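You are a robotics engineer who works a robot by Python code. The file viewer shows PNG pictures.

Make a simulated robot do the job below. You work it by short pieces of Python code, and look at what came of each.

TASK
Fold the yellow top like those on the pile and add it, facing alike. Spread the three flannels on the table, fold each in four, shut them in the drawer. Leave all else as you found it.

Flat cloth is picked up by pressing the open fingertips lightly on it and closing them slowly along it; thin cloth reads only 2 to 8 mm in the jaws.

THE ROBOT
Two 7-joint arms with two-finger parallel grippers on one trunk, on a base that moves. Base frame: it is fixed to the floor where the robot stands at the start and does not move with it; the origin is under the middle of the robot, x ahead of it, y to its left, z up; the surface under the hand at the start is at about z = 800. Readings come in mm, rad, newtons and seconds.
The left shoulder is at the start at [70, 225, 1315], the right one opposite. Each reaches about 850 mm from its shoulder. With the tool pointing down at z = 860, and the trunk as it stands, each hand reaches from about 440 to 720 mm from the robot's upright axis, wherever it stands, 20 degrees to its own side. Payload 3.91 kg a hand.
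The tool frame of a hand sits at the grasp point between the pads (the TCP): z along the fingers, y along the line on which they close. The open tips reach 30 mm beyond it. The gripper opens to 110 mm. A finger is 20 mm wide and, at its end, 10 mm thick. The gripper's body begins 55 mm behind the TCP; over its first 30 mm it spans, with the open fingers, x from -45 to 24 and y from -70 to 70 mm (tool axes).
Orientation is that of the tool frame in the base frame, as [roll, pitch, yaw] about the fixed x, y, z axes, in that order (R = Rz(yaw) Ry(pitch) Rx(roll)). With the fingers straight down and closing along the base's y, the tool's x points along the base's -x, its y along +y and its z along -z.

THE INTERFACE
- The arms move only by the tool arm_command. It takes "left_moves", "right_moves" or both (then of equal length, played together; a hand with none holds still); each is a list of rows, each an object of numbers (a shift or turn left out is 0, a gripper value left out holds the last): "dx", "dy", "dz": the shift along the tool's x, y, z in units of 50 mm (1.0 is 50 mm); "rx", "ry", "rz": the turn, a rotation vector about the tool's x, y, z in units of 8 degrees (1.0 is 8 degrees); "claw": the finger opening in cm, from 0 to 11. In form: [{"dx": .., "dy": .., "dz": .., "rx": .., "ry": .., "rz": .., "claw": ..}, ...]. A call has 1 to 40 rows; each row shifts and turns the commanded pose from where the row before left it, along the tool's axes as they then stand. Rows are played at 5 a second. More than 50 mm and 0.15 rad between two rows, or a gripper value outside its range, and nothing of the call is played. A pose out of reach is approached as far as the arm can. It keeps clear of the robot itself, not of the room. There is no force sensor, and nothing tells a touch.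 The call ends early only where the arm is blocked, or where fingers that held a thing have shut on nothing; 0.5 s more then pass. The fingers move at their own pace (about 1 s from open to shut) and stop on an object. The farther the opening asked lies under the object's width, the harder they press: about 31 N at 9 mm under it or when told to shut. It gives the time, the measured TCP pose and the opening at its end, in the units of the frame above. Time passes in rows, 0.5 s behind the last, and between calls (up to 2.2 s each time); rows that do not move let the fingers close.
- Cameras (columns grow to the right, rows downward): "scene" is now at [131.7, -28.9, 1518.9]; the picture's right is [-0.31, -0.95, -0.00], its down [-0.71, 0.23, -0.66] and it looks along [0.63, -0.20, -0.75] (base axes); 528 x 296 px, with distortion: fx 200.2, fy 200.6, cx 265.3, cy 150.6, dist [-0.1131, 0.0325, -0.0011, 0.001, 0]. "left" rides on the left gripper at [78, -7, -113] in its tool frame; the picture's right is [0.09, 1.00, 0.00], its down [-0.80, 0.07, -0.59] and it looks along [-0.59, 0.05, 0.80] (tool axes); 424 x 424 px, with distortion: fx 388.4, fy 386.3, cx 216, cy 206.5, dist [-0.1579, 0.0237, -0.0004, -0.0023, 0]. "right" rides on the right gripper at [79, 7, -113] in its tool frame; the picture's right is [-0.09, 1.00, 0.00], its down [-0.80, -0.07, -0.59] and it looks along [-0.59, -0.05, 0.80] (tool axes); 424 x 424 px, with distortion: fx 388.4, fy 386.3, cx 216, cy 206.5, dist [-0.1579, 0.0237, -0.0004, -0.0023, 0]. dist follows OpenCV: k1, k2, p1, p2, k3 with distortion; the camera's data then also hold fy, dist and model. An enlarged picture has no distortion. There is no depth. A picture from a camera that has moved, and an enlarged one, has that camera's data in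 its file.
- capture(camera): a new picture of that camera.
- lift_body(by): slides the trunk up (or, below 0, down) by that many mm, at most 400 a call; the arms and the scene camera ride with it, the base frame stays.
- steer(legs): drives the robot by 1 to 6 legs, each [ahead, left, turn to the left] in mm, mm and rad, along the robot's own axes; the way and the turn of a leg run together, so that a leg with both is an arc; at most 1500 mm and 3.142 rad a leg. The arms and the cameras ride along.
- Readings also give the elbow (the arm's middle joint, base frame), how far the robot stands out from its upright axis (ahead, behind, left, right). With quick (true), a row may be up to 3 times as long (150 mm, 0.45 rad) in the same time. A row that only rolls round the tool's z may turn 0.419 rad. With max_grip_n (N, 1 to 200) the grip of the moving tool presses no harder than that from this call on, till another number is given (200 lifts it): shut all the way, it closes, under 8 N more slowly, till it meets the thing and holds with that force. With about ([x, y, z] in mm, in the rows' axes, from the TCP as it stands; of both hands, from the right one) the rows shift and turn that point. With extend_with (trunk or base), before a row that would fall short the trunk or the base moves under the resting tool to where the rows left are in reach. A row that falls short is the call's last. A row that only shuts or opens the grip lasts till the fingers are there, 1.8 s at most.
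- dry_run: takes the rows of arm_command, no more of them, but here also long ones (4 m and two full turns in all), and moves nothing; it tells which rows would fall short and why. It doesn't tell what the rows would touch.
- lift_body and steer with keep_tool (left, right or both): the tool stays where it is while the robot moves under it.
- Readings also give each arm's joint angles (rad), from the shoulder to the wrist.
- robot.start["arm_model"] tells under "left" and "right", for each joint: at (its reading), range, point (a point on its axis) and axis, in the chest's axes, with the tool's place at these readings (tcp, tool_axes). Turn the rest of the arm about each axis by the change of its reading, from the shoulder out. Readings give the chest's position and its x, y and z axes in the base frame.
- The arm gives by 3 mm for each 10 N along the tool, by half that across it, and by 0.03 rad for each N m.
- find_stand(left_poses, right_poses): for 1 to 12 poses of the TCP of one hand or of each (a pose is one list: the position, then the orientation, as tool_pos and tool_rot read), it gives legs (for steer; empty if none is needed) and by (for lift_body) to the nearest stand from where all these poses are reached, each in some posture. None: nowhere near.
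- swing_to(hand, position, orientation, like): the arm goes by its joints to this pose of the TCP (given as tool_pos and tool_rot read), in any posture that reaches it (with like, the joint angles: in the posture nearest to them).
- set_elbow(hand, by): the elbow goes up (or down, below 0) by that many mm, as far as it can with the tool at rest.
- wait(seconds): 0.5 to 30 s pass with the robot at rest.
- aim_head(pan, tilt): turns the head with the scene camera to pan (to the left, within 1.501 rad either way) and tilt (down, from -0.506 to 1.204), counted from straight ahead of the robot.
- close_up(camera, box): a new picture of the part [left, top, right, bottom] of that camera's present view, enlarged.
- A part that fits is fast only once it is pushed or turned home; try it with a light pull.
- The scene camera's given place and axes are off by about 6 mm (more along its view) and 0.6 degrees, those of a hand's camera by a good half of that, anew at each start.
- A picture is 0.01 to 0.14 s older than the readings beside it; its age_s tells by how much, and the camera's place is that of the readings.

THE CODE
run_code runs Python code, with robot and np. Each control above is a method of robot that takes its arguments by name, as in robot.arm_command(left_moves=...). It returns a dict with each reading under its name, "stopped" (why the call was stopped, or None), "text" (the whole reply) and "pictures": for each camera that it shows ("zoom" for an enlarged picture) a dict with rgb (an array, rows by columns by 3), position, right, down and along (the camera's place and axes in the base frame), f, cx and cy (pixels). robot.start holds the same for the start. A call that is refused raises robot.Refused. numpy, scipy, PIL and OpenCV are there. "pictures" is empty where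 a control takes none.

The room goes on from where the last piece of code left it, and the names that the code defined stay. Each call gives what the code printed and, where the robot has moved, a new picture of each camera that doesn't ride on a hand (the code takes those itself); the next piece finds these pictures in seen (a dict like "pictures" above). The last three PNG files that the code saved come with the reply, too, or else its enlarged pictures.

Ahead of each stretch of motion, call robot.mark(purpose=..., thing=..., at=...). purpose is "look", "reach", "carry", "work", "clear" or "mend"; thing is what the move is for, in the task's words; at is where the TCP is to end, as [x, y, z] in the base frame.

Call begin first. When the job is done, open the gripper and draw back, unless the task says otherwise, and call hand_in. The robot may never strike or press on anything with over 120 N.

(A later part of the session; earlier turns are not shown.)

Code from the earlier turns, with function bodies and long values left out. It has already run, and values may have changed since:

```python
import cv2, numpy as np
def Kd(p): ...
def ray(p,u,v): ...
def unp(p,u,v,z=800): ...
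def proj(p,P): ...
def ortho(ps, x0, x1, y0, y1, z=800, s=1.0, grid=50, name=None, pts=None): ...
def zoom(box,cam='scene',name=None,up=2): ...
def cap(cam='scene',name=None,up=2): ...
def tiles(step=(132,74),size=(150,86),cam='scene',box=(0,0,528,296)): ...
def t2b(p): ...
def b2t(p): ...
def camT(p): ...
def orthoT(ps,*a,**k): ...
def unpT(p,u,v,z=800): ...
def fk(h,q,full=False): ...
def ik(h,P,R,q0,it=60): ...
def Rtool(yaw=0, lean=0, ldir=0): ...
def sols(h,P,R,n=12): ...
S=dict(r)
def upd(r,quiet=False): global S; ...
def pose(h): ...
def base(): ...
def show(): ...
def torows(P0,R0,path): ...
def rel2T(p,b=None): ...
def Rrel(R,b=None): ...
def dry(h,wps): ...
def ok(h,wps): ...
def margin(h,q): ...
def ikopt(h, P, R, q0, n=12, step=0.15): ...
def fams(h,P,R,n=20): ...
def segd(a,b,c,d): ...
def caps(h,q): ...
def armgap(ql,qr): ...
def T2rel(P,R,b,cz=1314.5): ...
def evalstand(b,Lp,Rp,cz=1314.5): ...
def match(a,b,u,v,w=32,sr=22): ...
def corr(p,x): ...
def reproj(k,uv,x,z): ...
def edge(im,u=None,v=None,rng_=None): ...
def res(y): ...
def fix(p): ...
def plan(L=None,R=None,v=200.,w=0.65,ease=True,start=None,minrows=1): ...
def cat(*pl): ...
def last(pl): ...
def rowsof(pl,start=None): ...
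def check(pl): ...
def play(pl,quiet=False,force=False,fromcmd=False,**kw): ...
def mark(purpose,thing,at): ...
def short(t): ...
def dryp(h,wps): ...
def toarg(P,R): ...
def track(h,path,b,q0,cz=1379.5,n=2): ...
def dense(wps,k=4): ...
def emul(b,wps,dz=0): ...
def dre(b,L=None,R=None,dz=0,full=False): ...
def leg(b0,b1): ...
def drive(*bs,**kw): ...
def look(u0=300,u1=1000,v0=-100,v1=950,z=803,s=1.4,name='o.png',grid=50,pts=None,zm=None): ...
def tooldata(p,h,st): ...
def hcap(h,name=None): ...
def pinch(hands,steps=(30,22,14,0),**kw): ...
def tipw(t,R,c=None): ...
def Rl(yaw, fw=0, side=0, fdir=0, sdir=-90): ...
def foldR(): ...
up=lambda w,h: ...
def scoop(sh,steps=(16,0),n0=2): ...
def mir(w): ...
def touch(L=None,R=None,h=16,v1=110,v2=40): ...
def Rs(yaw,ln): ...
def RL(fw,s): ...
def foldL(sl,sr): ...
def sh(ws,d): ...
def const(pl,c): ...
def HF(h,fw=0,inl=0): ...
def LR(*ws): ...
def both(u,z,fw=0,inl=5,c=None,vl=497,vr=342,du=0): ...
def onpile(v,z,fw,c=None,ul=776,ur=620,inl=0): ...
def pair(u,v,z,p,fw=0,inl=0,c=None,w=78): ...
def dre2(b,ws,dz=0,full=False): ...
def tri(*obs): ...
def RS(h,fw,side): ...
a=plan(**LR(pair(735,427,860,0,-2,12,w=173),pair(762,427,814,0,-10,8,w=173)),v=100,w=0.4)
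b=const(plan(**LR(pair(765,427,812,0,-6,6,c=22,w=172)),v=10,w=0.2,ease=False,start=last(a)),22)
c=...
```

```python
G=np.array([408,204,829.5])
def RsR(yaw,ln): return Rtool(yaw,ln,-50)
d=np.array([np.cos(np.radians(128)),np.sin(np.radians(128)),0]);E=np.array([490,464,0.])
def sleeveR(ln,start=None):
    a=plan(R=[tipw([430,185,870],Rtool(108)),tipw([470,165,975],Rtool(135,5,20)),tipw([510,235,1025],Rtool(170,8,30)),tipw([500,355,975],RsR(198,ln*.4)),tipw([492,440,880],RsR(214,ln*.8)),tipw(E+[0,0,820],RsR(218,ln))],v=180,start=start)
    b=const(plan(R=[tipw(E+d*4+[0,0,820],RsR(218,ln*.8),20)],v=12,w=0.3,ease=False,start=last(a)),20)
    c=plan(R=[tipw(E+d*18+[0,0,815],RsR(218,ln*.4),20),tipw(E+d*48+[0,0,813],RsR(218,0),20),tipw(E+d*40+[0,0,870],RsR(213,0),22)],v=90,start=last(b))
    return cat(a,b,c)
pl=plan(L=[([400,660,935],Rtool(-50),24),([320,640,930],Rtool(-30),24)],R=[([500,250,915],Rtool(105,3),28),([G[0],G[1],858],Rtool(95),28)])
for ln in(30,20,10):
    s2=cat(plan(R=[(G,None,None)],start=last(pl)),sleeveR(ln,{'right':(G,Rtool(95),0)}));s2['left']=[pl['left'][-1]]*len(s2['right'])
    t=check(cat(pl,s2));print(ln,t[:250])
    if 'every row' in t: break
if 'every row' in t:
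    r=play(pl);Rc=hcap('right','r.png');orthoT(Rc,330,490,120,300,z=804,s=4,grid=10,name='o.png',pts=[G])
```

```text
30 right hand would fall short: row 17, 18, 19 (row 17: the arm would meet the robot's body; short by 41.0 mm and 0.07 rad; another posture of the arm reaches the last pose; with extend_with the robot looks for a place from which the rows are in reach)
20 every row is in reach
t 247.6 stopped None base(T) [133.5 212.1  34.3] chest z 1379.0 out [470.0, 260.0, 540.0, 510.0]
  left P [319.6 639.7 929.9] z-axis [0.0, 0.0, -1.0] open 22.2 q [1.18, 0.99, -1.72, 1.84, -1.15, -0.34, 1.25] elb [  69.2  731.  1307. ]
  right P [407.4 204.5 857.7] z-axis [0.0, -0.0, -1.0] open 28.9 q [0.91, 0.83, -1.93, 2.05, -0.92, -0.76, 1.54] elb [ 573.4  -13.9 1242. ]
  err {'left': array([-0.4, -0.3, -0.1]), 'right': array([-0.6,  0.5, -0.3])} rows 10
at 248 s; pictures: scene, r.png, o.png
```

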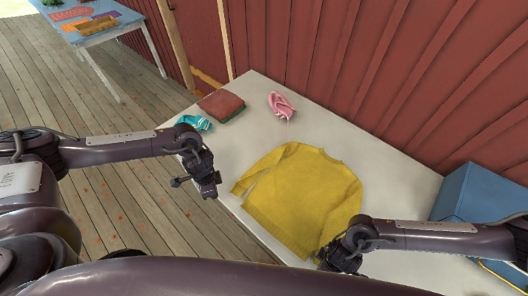

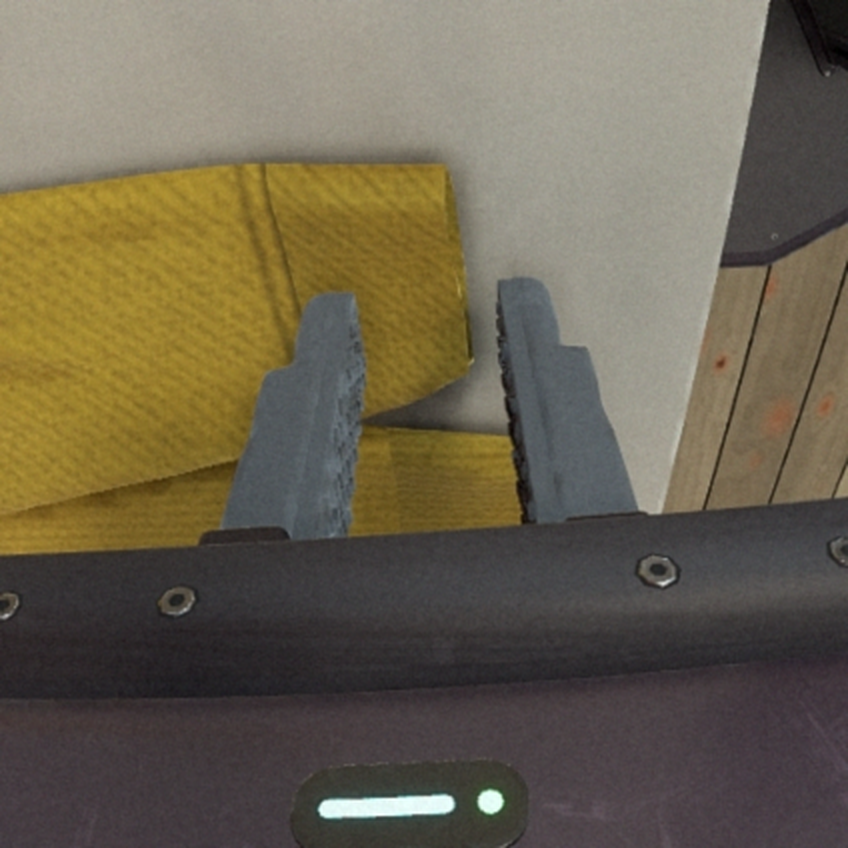

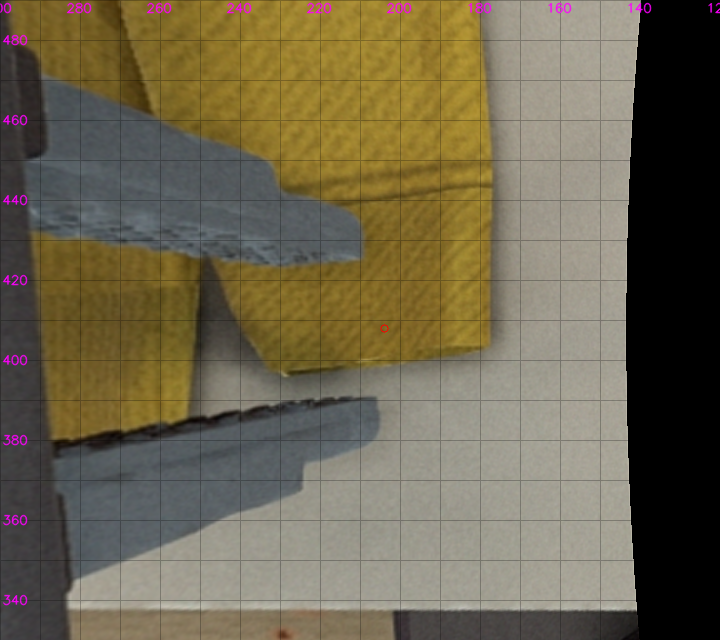

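```python
r=touch(R=(np.array([410,204,829.5]),Rtool(96),None))
r=scoop({'right':[9,1,0]})
if S['right_opening']>1:
    mark('work','yellow top: fold right sleeve onto the back',E+[0,0,850])
    r=play(sleeveR(20))
    if r and not r['stopped']:
        mark('reach','yellow top: right shoulder and hem corner',[752,262,890])
        pl=plan(R=[([600,380,930],Rl(200,6,0),None),([730,275,915],Rl(183,12,0),None),([750,264,888],Rl(180,12,0),26)],
                L=[(None,None,None),([370,430,925],Rtool(-10),None),([402,266,880],Rtool(0),24)])
        r=play(pl)
Rc=hcap('right');Lc=hcap('left')
V=look(300,900,100,750,s=1.6)
orthoT(Rc,680,860,180,380,z=808,s=4,grid=10,name='r.png')
orthoT(Lc,330,510,180,380,z=803,s=4,grid=10,name='l.png')
```

```text
t 248.5 stopped None base(T) [133.5 212.1  34.3] chest z 1379.9 out [470.0, 260.0, 540.0, 500.0]
  left P [319.  639.6 930.2] z-axis [0.0, 0.0, -1.0] open 22.2 q [1.18, 0.99, -1.72, 1.84, -1.15, -0.34, 1.24] elb [  69.2  731.  1308. ]
  right P [410.  204.2 832. ] z-axis [0.01, 0.0, -1.0] open 28.9 q [0.89, 0.81, -1.98, 1.96, -0.8, -0.76, 1.44] elb [ 571.4   -9.2 1236. ]
  err {'right': array([-0. ,  0.2,  2.5])} rows 3
t 249.6 stopped None base(T) [133.5 212.1  34.3] chest z 1379.7 out [470.0, 260.0, 540.0, 510.0]
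  left P [319.2 640.  930.4] z-axis [0.0, 0.0, -1.0] open 22.2 q [1.18, 0.99, -1.72, 1.84, -1.15, -0.34, 1.24] elb [  69.2  731.  1308. ]
  right P [419.3 206.2 832.2] z-axis [-0.0, 0.01, -1.0] open 2.7 q [0.91, 0.82, -1.97, 1.95, -0.8, -0.72, 1.42] elb [ 573.   -11.9 1239. ]
NOT PLAYED: right hand would fall short: row 22 (row 22: the arm would meet the robot's body; short by 8.0 mm and 0.017 rad; another posture of the arm reaches the last pose; with extend_with the robot looks for a place from which the rows are in reach)
at 250 s; pictures: scene, o.png, r.png, l.png
```

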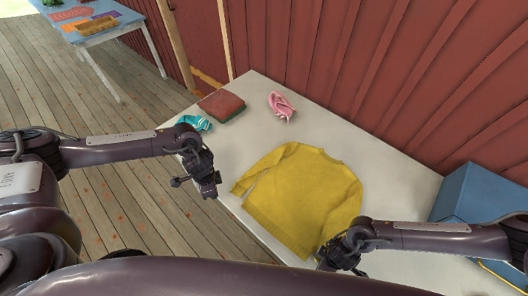

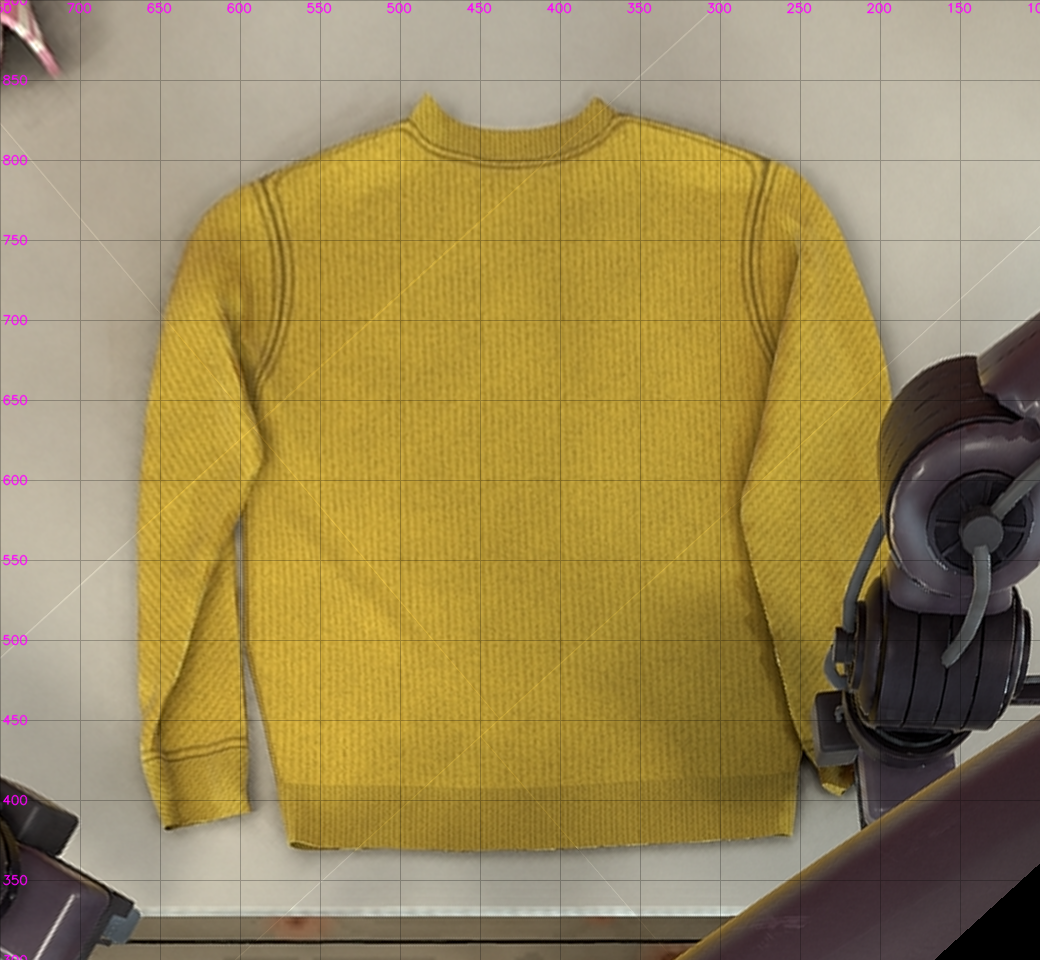

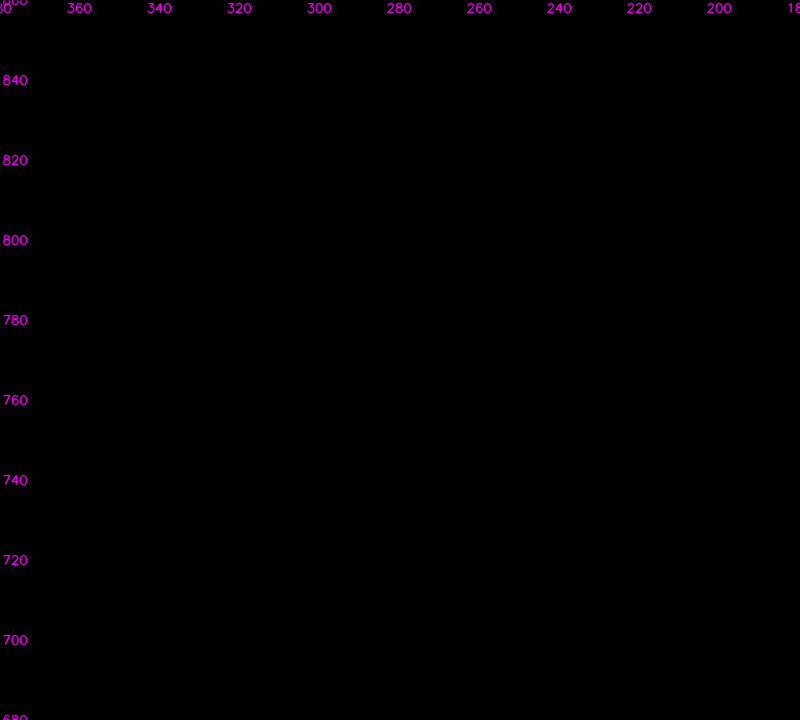

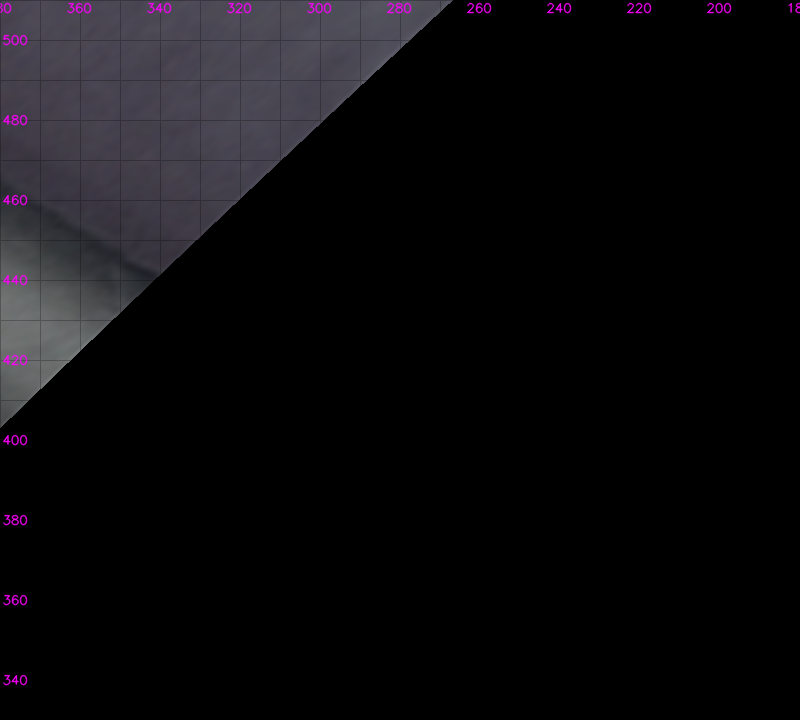

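```python
for ln in(14,8,0):
    pl=sleeveR(ln)
    if 'every row' in check(pl): break
print(ln)
r=play(pl)
if r and not r['stopped']:
    mark('reach','yellow top: right shoulder and hem corner',[752,262,890])
    pl=plan(R=[([600,380,930],Rl(200,6,0),None),([730,275,915],Rl(183,12,0),None),([750,264,888],Rl(180,12,0),26)],
            L=[(None,None,None),([370,430,925],Rtool(-10),None),([402,266,880],Rtool(0),24)])
    Vs=None
    r=play(pl)
Rc=hcap('right');Lc=hcap('left')
V=look(300,900,100,750,s=1.6)
orthoT(Rc,680,860,180,380,z=808,s=4,grid=10,name='r.png')
orthoT(Lc,330,510,180,380,z=803,s=4,grid=10,name='l.png')
```

```text
14
t 256.7 stopped None base(T) [133.5 212.1  34.3] chest z 1378.9 out [540.0, 260.0, 540.0, 280.0]
  left P [319.2 640.6 930.2] z-axis [0.0, 0.0, -1.0] open 22.2 q [1.21, 0.99, -1.75, 1.85, -1.14, -0.33, 1.25] elb [  70.2  731.3 1311. ]
  right P [464.5 495.  895.7] z-axis [-0.0, -0.01, -1.0] open 20.3 q [1.29, -0.03, -1.96, 1.21, -1.12, -0.13, -0.29] elb [ 540.   249.1 1289. ]
  err {'right': array([-0.9, -0.5, -4.3])} rows 31
t 261.2 stopped None base(T) [133.5 212.1  34.3] chest z 1378.2 out [600.0, 260.0, 280.0, 490.0]
  left P [404.2 266.7 880.3] z-axis [-0.0, -0.01, -1.0] open 22.2 q [1.03, -0.13, -1.89, 1.46, -1.26, -0.51, 2.58] elb [ 305.2  529.1 1220. ]
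  right P [750.  262.8 887.8] z-axis [0.21, 0.01, -0.98] open 25.4 q [1.36, 0.72, -2.04, 1.33, -0.86, -0.22, -0.34] elb [ 612.1   42.8 1319. ]
  err {'left': array([2.2, 0.7, 0.3]), 'right': array([-0. , -1.2, -0.2])} rows 17
at 261 s; pictures: scene, o.png, r.png, l.png
```

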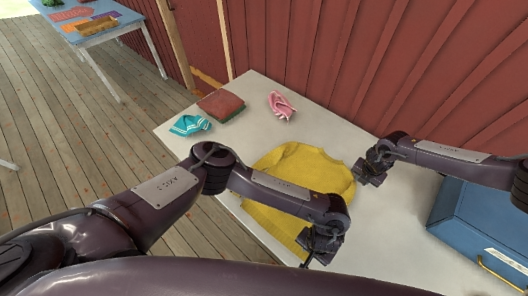

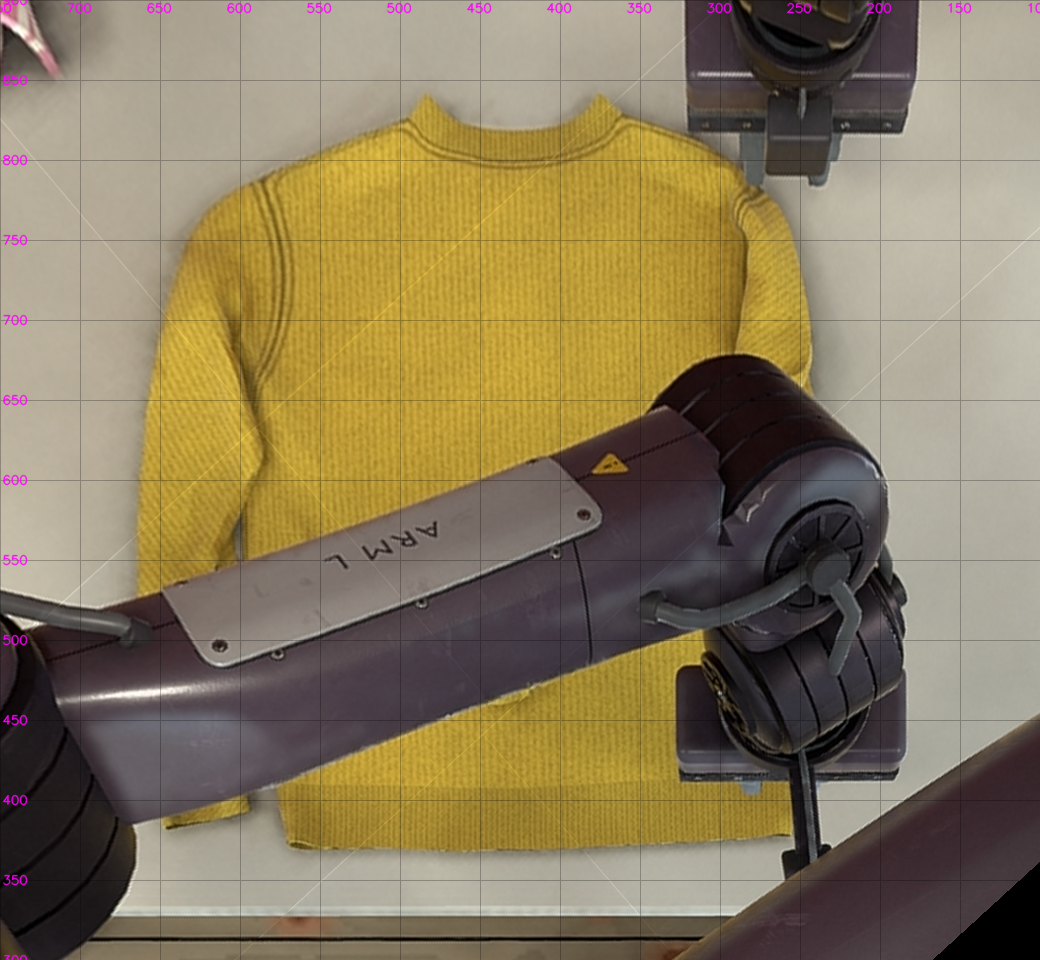

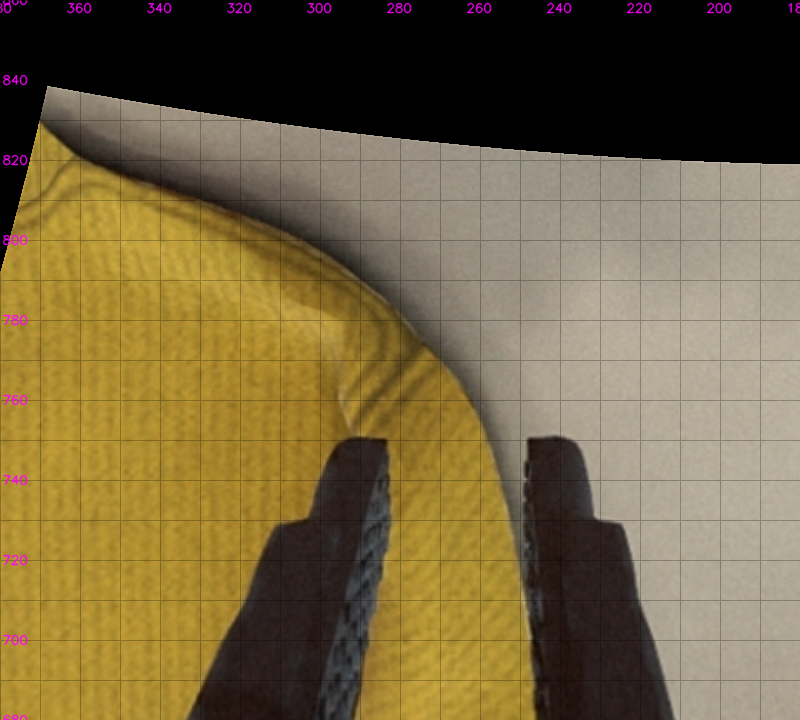

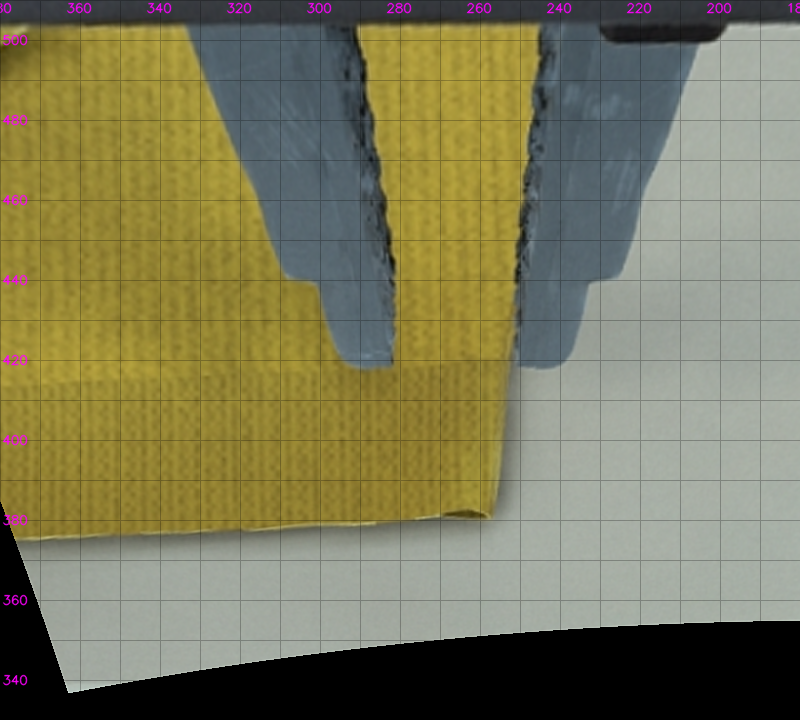

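```python
Rc=hcap('right','r.png');Lc=hcap('left','l.png')
z=zoom([250,135,380,260],name='z.png',up=3)
```

```text
at 261 s; pictures: r.png, l.png, z.png
```

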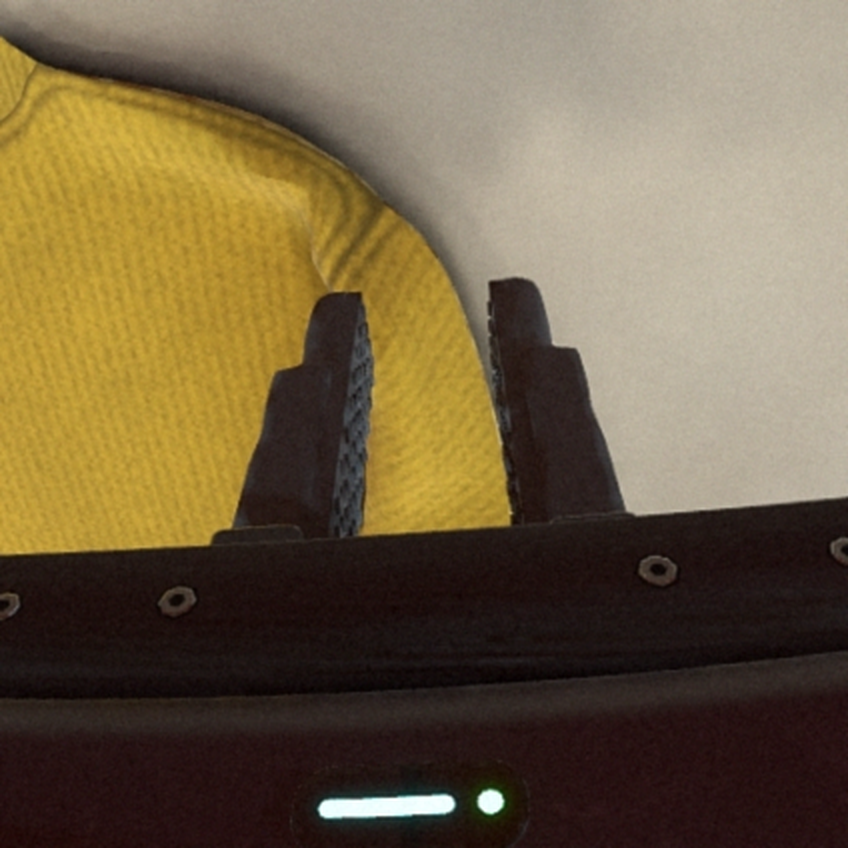

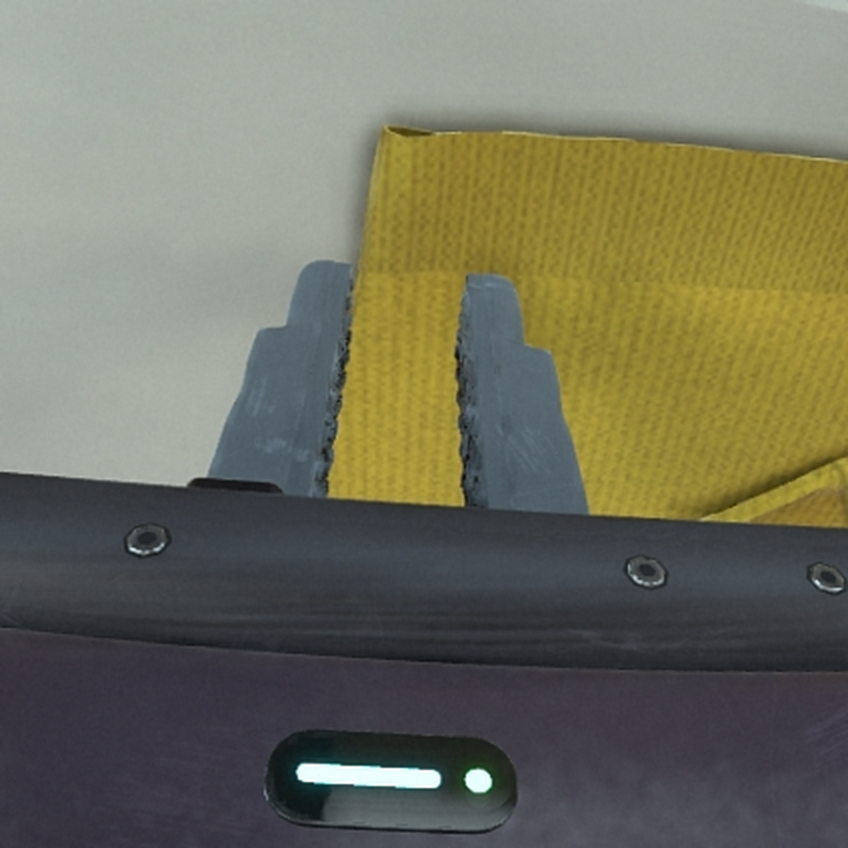

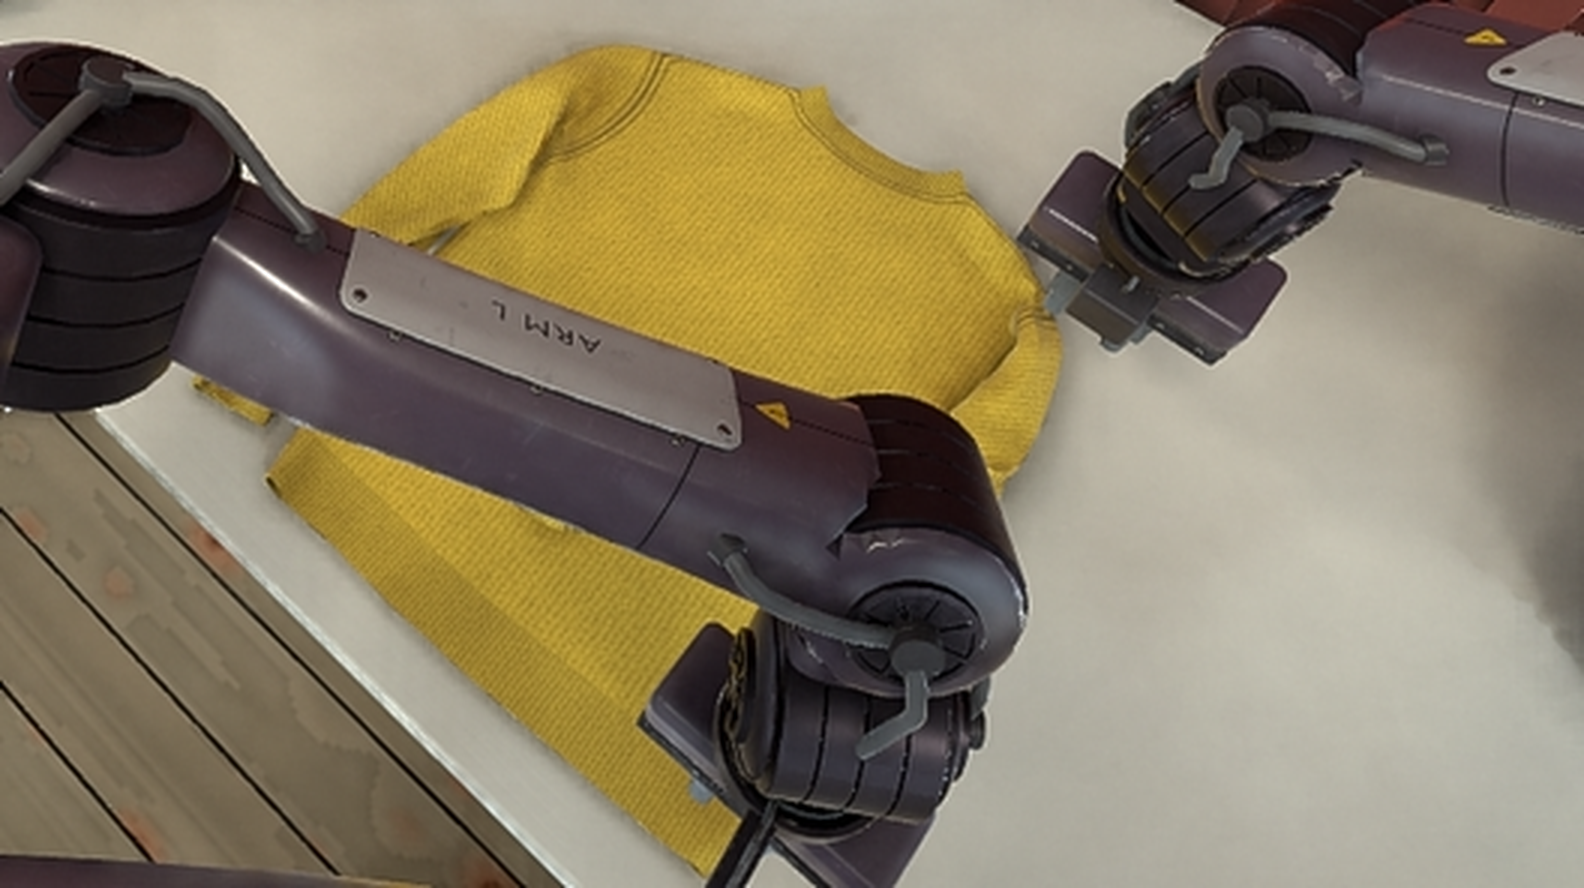

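```python
mark('look','yellow top: right sleeve',[300,360,900])
r=play(plan(L=[([300,380,895],Rtool(-10),24)]))
V=look(300,900,100,750,s=1.6)
z=zoom([250,135,380,260],name='z.png',up=3)
```

```text
t 262.9 stopped None base(T) [133.5 212.1  34.3] chest z 1378.8 out [600.0, 260.0, 370.0, 490.0]
  left P [300.1 379.4 895.6] z-axis [0.0, 0.0, -1.0] open 22.2 q [1.13, 0.32, -2.02, 1.98, -1.18, -0.61, 2.43] elb [ 235.8  649.  1248. ]
  right P [750.  262.5 887.6] z-axis [0.21, 0.01, -0.98] open 25.4 q [1.35, 0.72, -2.04, 1.32, -0.86, -0.22, -0.35] elb [ 612.4   41.8 1319. ]
  err {'left': array([ 0.1, -0.6,  0.6])} rows 6
at 263 s; pictures: scene, o.png, z.png
```

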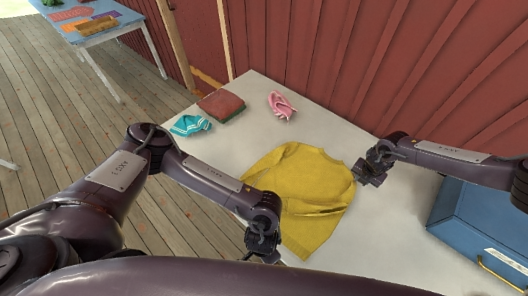

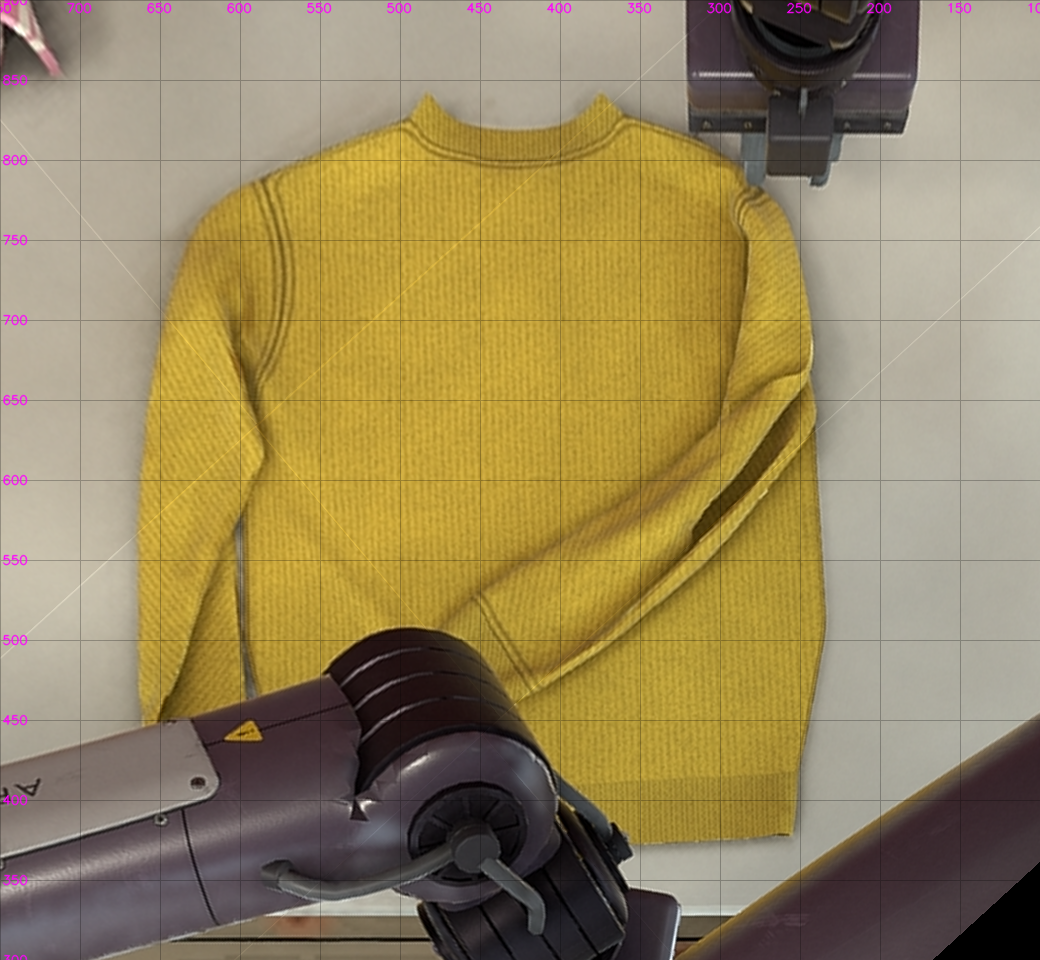

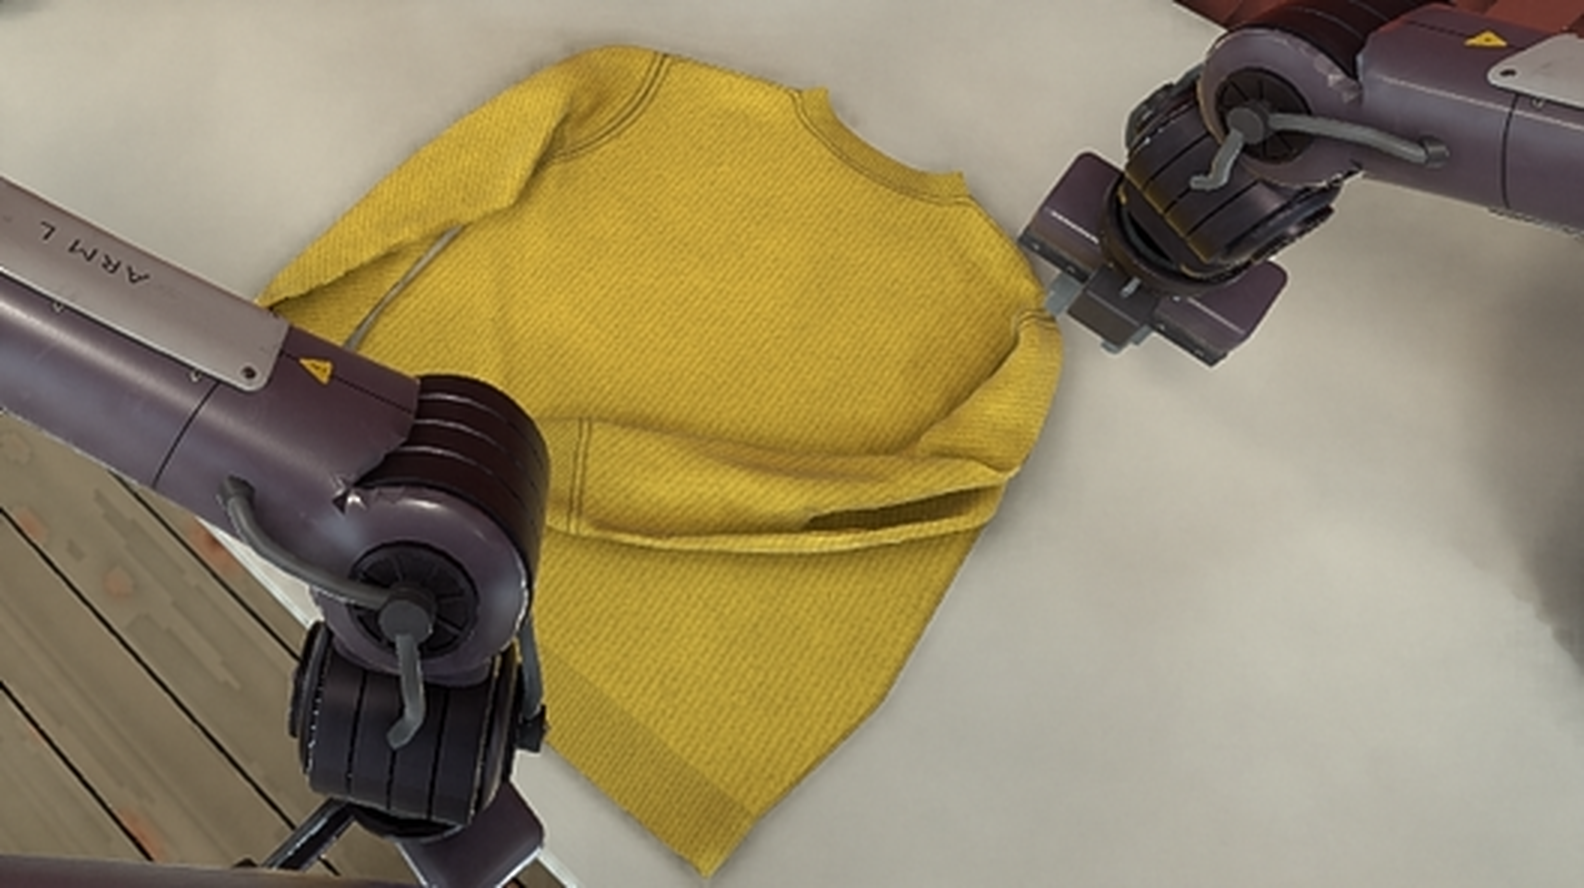

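```python
mark('mend','yellow top: right sleeve pleated, take the cuff again',[482,458,835])
pl=plan(L=[([300,560,925],Rtool(-35),24),([300,640,930],Rtool(-45),24)],R=[([600,350,915],Rl(195,5,0),28),([484,457,865],Rtool(210),28)])
r=play(pl)
Rc=hcap('right','r.png');orthoT(Rc,410,570,380,560,z=808,s=4,grid=10,name='o.png')
```

```text
t 266.2 stopped None base(T) [133.5 212.1  34.3] chest z 1378.5 out [530.0, 260.0, 540.0, 310.0]
  left P [300.7 640.6 930.7] z-axis [0.0, -0.0, -1.0] open 22.2 q [1.51, 0.97, -2.16, 1.92, -0.97, -0.24, 1.06] elb [  82.  738. 1357.]
  right P [484.5 457.8 865.7] z-axis [0.0, -0.0, -1.0] open 28.5 q [1.25, 0.09, -2.0, 1.27, -1.05, -0.18, -0.29] elb [ 555.9  218.8 1275. ]
  err {'left': array([0.7, 0.6, 0.7]), 'right': array([0.5, 0.8, 0.7])} rows 11
at 266 s; pictures: scene, r.png, o.png
```

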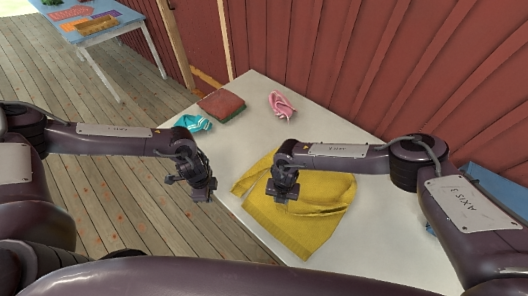

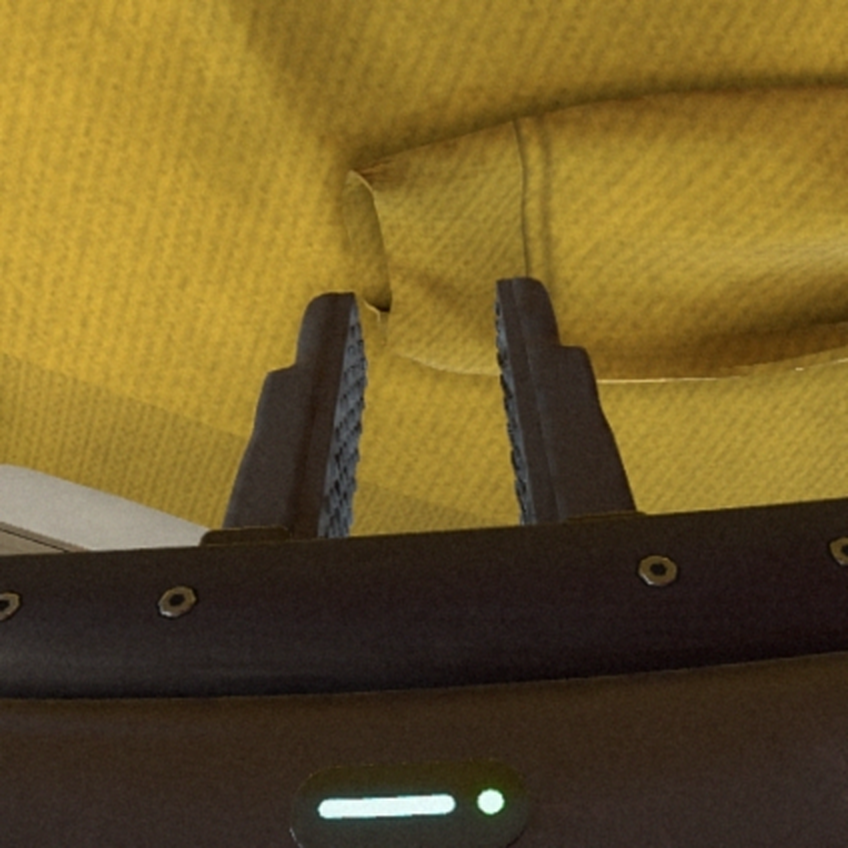

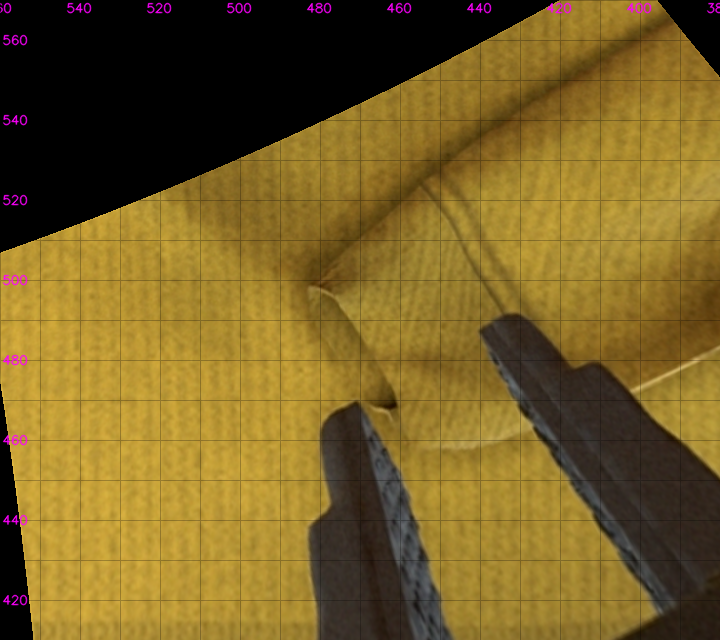

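```python
r=touch(R=tipw([485,461,801],Rtool(210,2,120),None))
r=scoop({'right':[5,-8,0]})
if S['right_opening']>1:
    pl=plan(R=[tipw([492,430,880],Rtool(205)),tipw([510,330,985],Rtool(192,5,30)),tipw([525,220,1020],Rtool(175,8,30)),tipw([520,90,955],Rtool(155,4,30)),tipw([515,10,870],Rtool(143)),tipw([512,-14,825],Rtool(141))],v=190)
    r=play(pl)
V=look(300,900,-100,750,s=1.4)
Rc=hcap('right','r.png')
```

```text
t 267.2 stopped None base(T) [133.5 212.1  34.3] chest z 1378.8 out [530.0, 260.0, 540.0, 300.0]
  left P [300.  640.1 930.9] z-axis [0.0, -0.0, -1.0] open 22.2 q [1.51, 0.97, -2.16, 1.92, -0.97, -0.24, 1.06] elb [  82.  738. 1357.]
  right P [485.6 460.8 834.2] z-axis [-0.01, 0.03, -1.0] open 28.5 q [1.18, 0.06, -2.02, 1.17, -0.96, -0.17, -0.36] elb [ 546.5  219.8 1257. ]
  err {'right': array([0.1, 0.7, 3.2])} rows 3
t 268.2 stopped None base(T) [133.5 212.1  34.3] chest z 1378.6 out [530.0, 260.0, 540.0, 310.0]
  left P [300.7 639.9 930.9] z-axis [0.0, -0.0, -1.0] open 22.2 q [1.51, 0.97, -2.16, 1.92, -0.97, -0.24, 1.06] elb [  83.   738.2 1357. ]
  right P [490.8 452.6 834. ] z-axis [-0.02, 0.02, -1.0] open 5.1 q [1.19, 0.09, -2.03, 1.19, -0.95, -0.18, -0.37] elb [ 552.1  212.9 1258. ]
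t 272.4 stopped None base(T) [133.5 212.1  34.3] chest z 1379.6 out [450.0, 260.0, 540.0, 590.0]
  left P [301.6 638.8 930.9] z-axis [0.0, 0.0, -1.0] open 22.2 q [1.53, 0.96, -2.2, 1.91, -0.95, -0.23, 1.07] elb [  87.1  738.1 1361. ]
  right P [513.8 -15.6 847.6] z-axis [-0.0, 0.0, -1.0] open 3.1 q [1.12, 1.54, -2.29, 1.96, -0.42, -0.36, -0.12] elb [ 498.8 -172.5 1358. ]
  err {'right': array([ 1.8, -1.6, -7.4])} rows 19
at 272 s; pictures: scene, o.png, r.png
```

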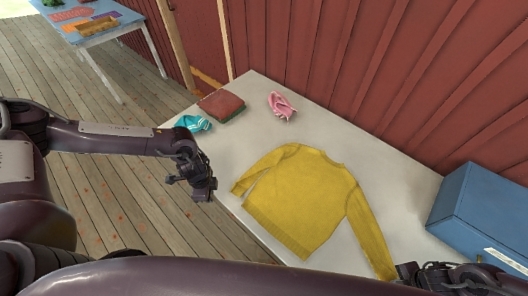

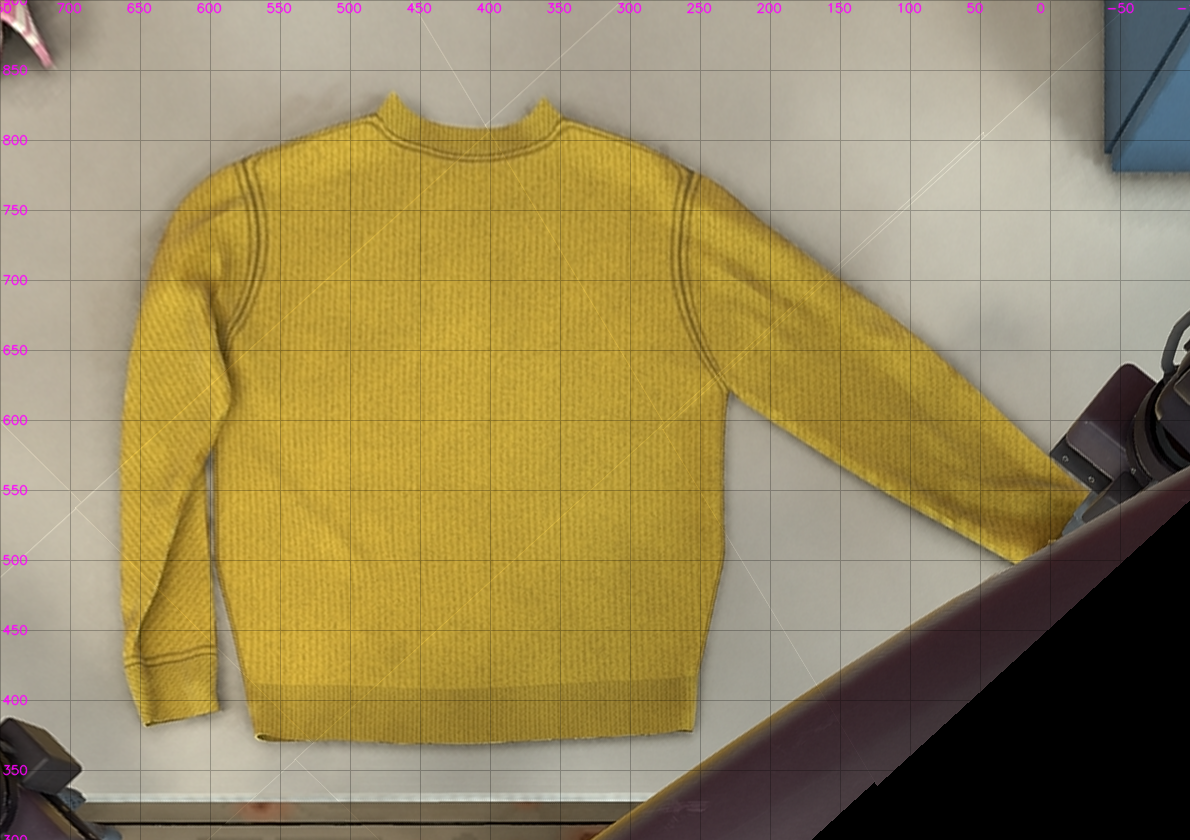

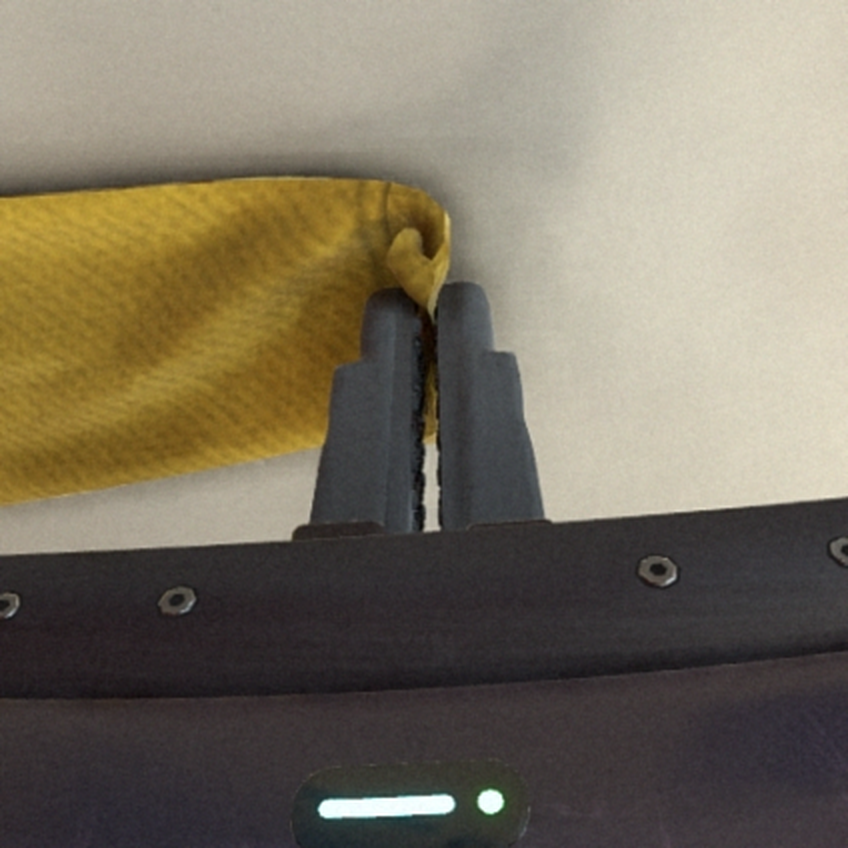

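```python
d=np.array([np.cos(np.radians(131)),np.sin(np.radians(131)),0]);E=np.array([476,444,0.])
def sleeveR(ln):
    a=plan(R=[tipw([515,20,880],Rtool(148)),tipw([518,105,975],Rtool(163,5,30)),tipw([515,222,1015],Rtool(182,8,30)),tipw([495,340,970],RsR(204,ln*.4)),tipw([480,420,880],RsR(217,ln*.8)),tipw(E+[0,0,820],RsR(221,ln))],v=180)
    b=const(plan(R=[tipw(E+d*4+[0,0,819],RsR(221,ln*.8),20)],v=12,w=0.3,ease=False,start=last(a)),20)
    c=plan(R=[tipw(E+d*18+[0,0,813],RsR(221,ln*.4),20),tipw(E+d*50+[0,0,811],RsR(221,0),20),tipw(E+d*40+[0,0,870],RsR(215,0),22)],v=90,start=last(b))
    return cat(a,b,c)
for ln in(25,18,10,0):
    pl=sleeveR(ln)
    if 'every row' in check(pl): break
mark('work','yellow top: fold right sleeve onto the back',E+[0,0,850])
r=play(pl)
mark('reach','yellow top: right shoulder and hem corner',[742,252,890])
r=play(plan(R=[([600,370,930],Rl(200,6,0),None),([720,265,915],Rl(183,12,0),None),([740,254,888],Rl(180,12,0),26)],
            L=[(None,None,None),([290,500,925],Rtool(-25),None),([310,380,900],Rtool(-10),24)]))
Rc=hcap('right')
V=look(300,900,100,750,s=1.6)
orthoT(Rc,680,860,180,380,z=808,s=4,grid=10,name='r.png')
```

```text
t 279.3 stopped None base(T) [133.5 212.1  34.3] chest z 1379.9 out [510.0, 260.0, 540.0, 290.0]
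  left P [301.  640.2 930.5] z-axis [0.0, -0.0, -1.0] open 22.2 q [1.54, 0.96, -2.2, 1.92, -0.95, -0.23, 1.08] elb [  86.2  737.9 1362. ]
  right P [449.  475.2 902.1] z-axis [0.0, 0.0, -1.0] open 23.0 q [1.28, 0.04, -1.93, 1.35, -1.14, -0.21, -0.27] elb [ 551.9  232.3 1287. ]
  err {'right': array([-0.7,  1. ,  2.1])} rows 30
t 283.2 stopped None base(T) [133.5 212.1  34.3] chest z 1380.1 out [590.0, 260.0, 360.0, 500.0]
  left P [311.1 380.  899.2] z-axis [-0.0, 0.0, -1.0] open 22.2 q [1.17, 0.3, -2.02, 1.96, -1.18, -0.57, 2.44] elb [ 245.7  646.  1257. ]
  right P [739.5 253.4 887.2] z-axis [0.21, -0.0, -0.98] open 26.1 q [1.33, 0.76, -2.01, 1.37, -0.87, -0.26, -0.36] elb [ 610.6   31.2 1318. ]
  err {'left': array([ 1.1, -0. , -0.8]), 'right': array([-0.5, -0.6, -0.8])} rows 14
at 283 s; pictures: scene, o.png, r.png
```

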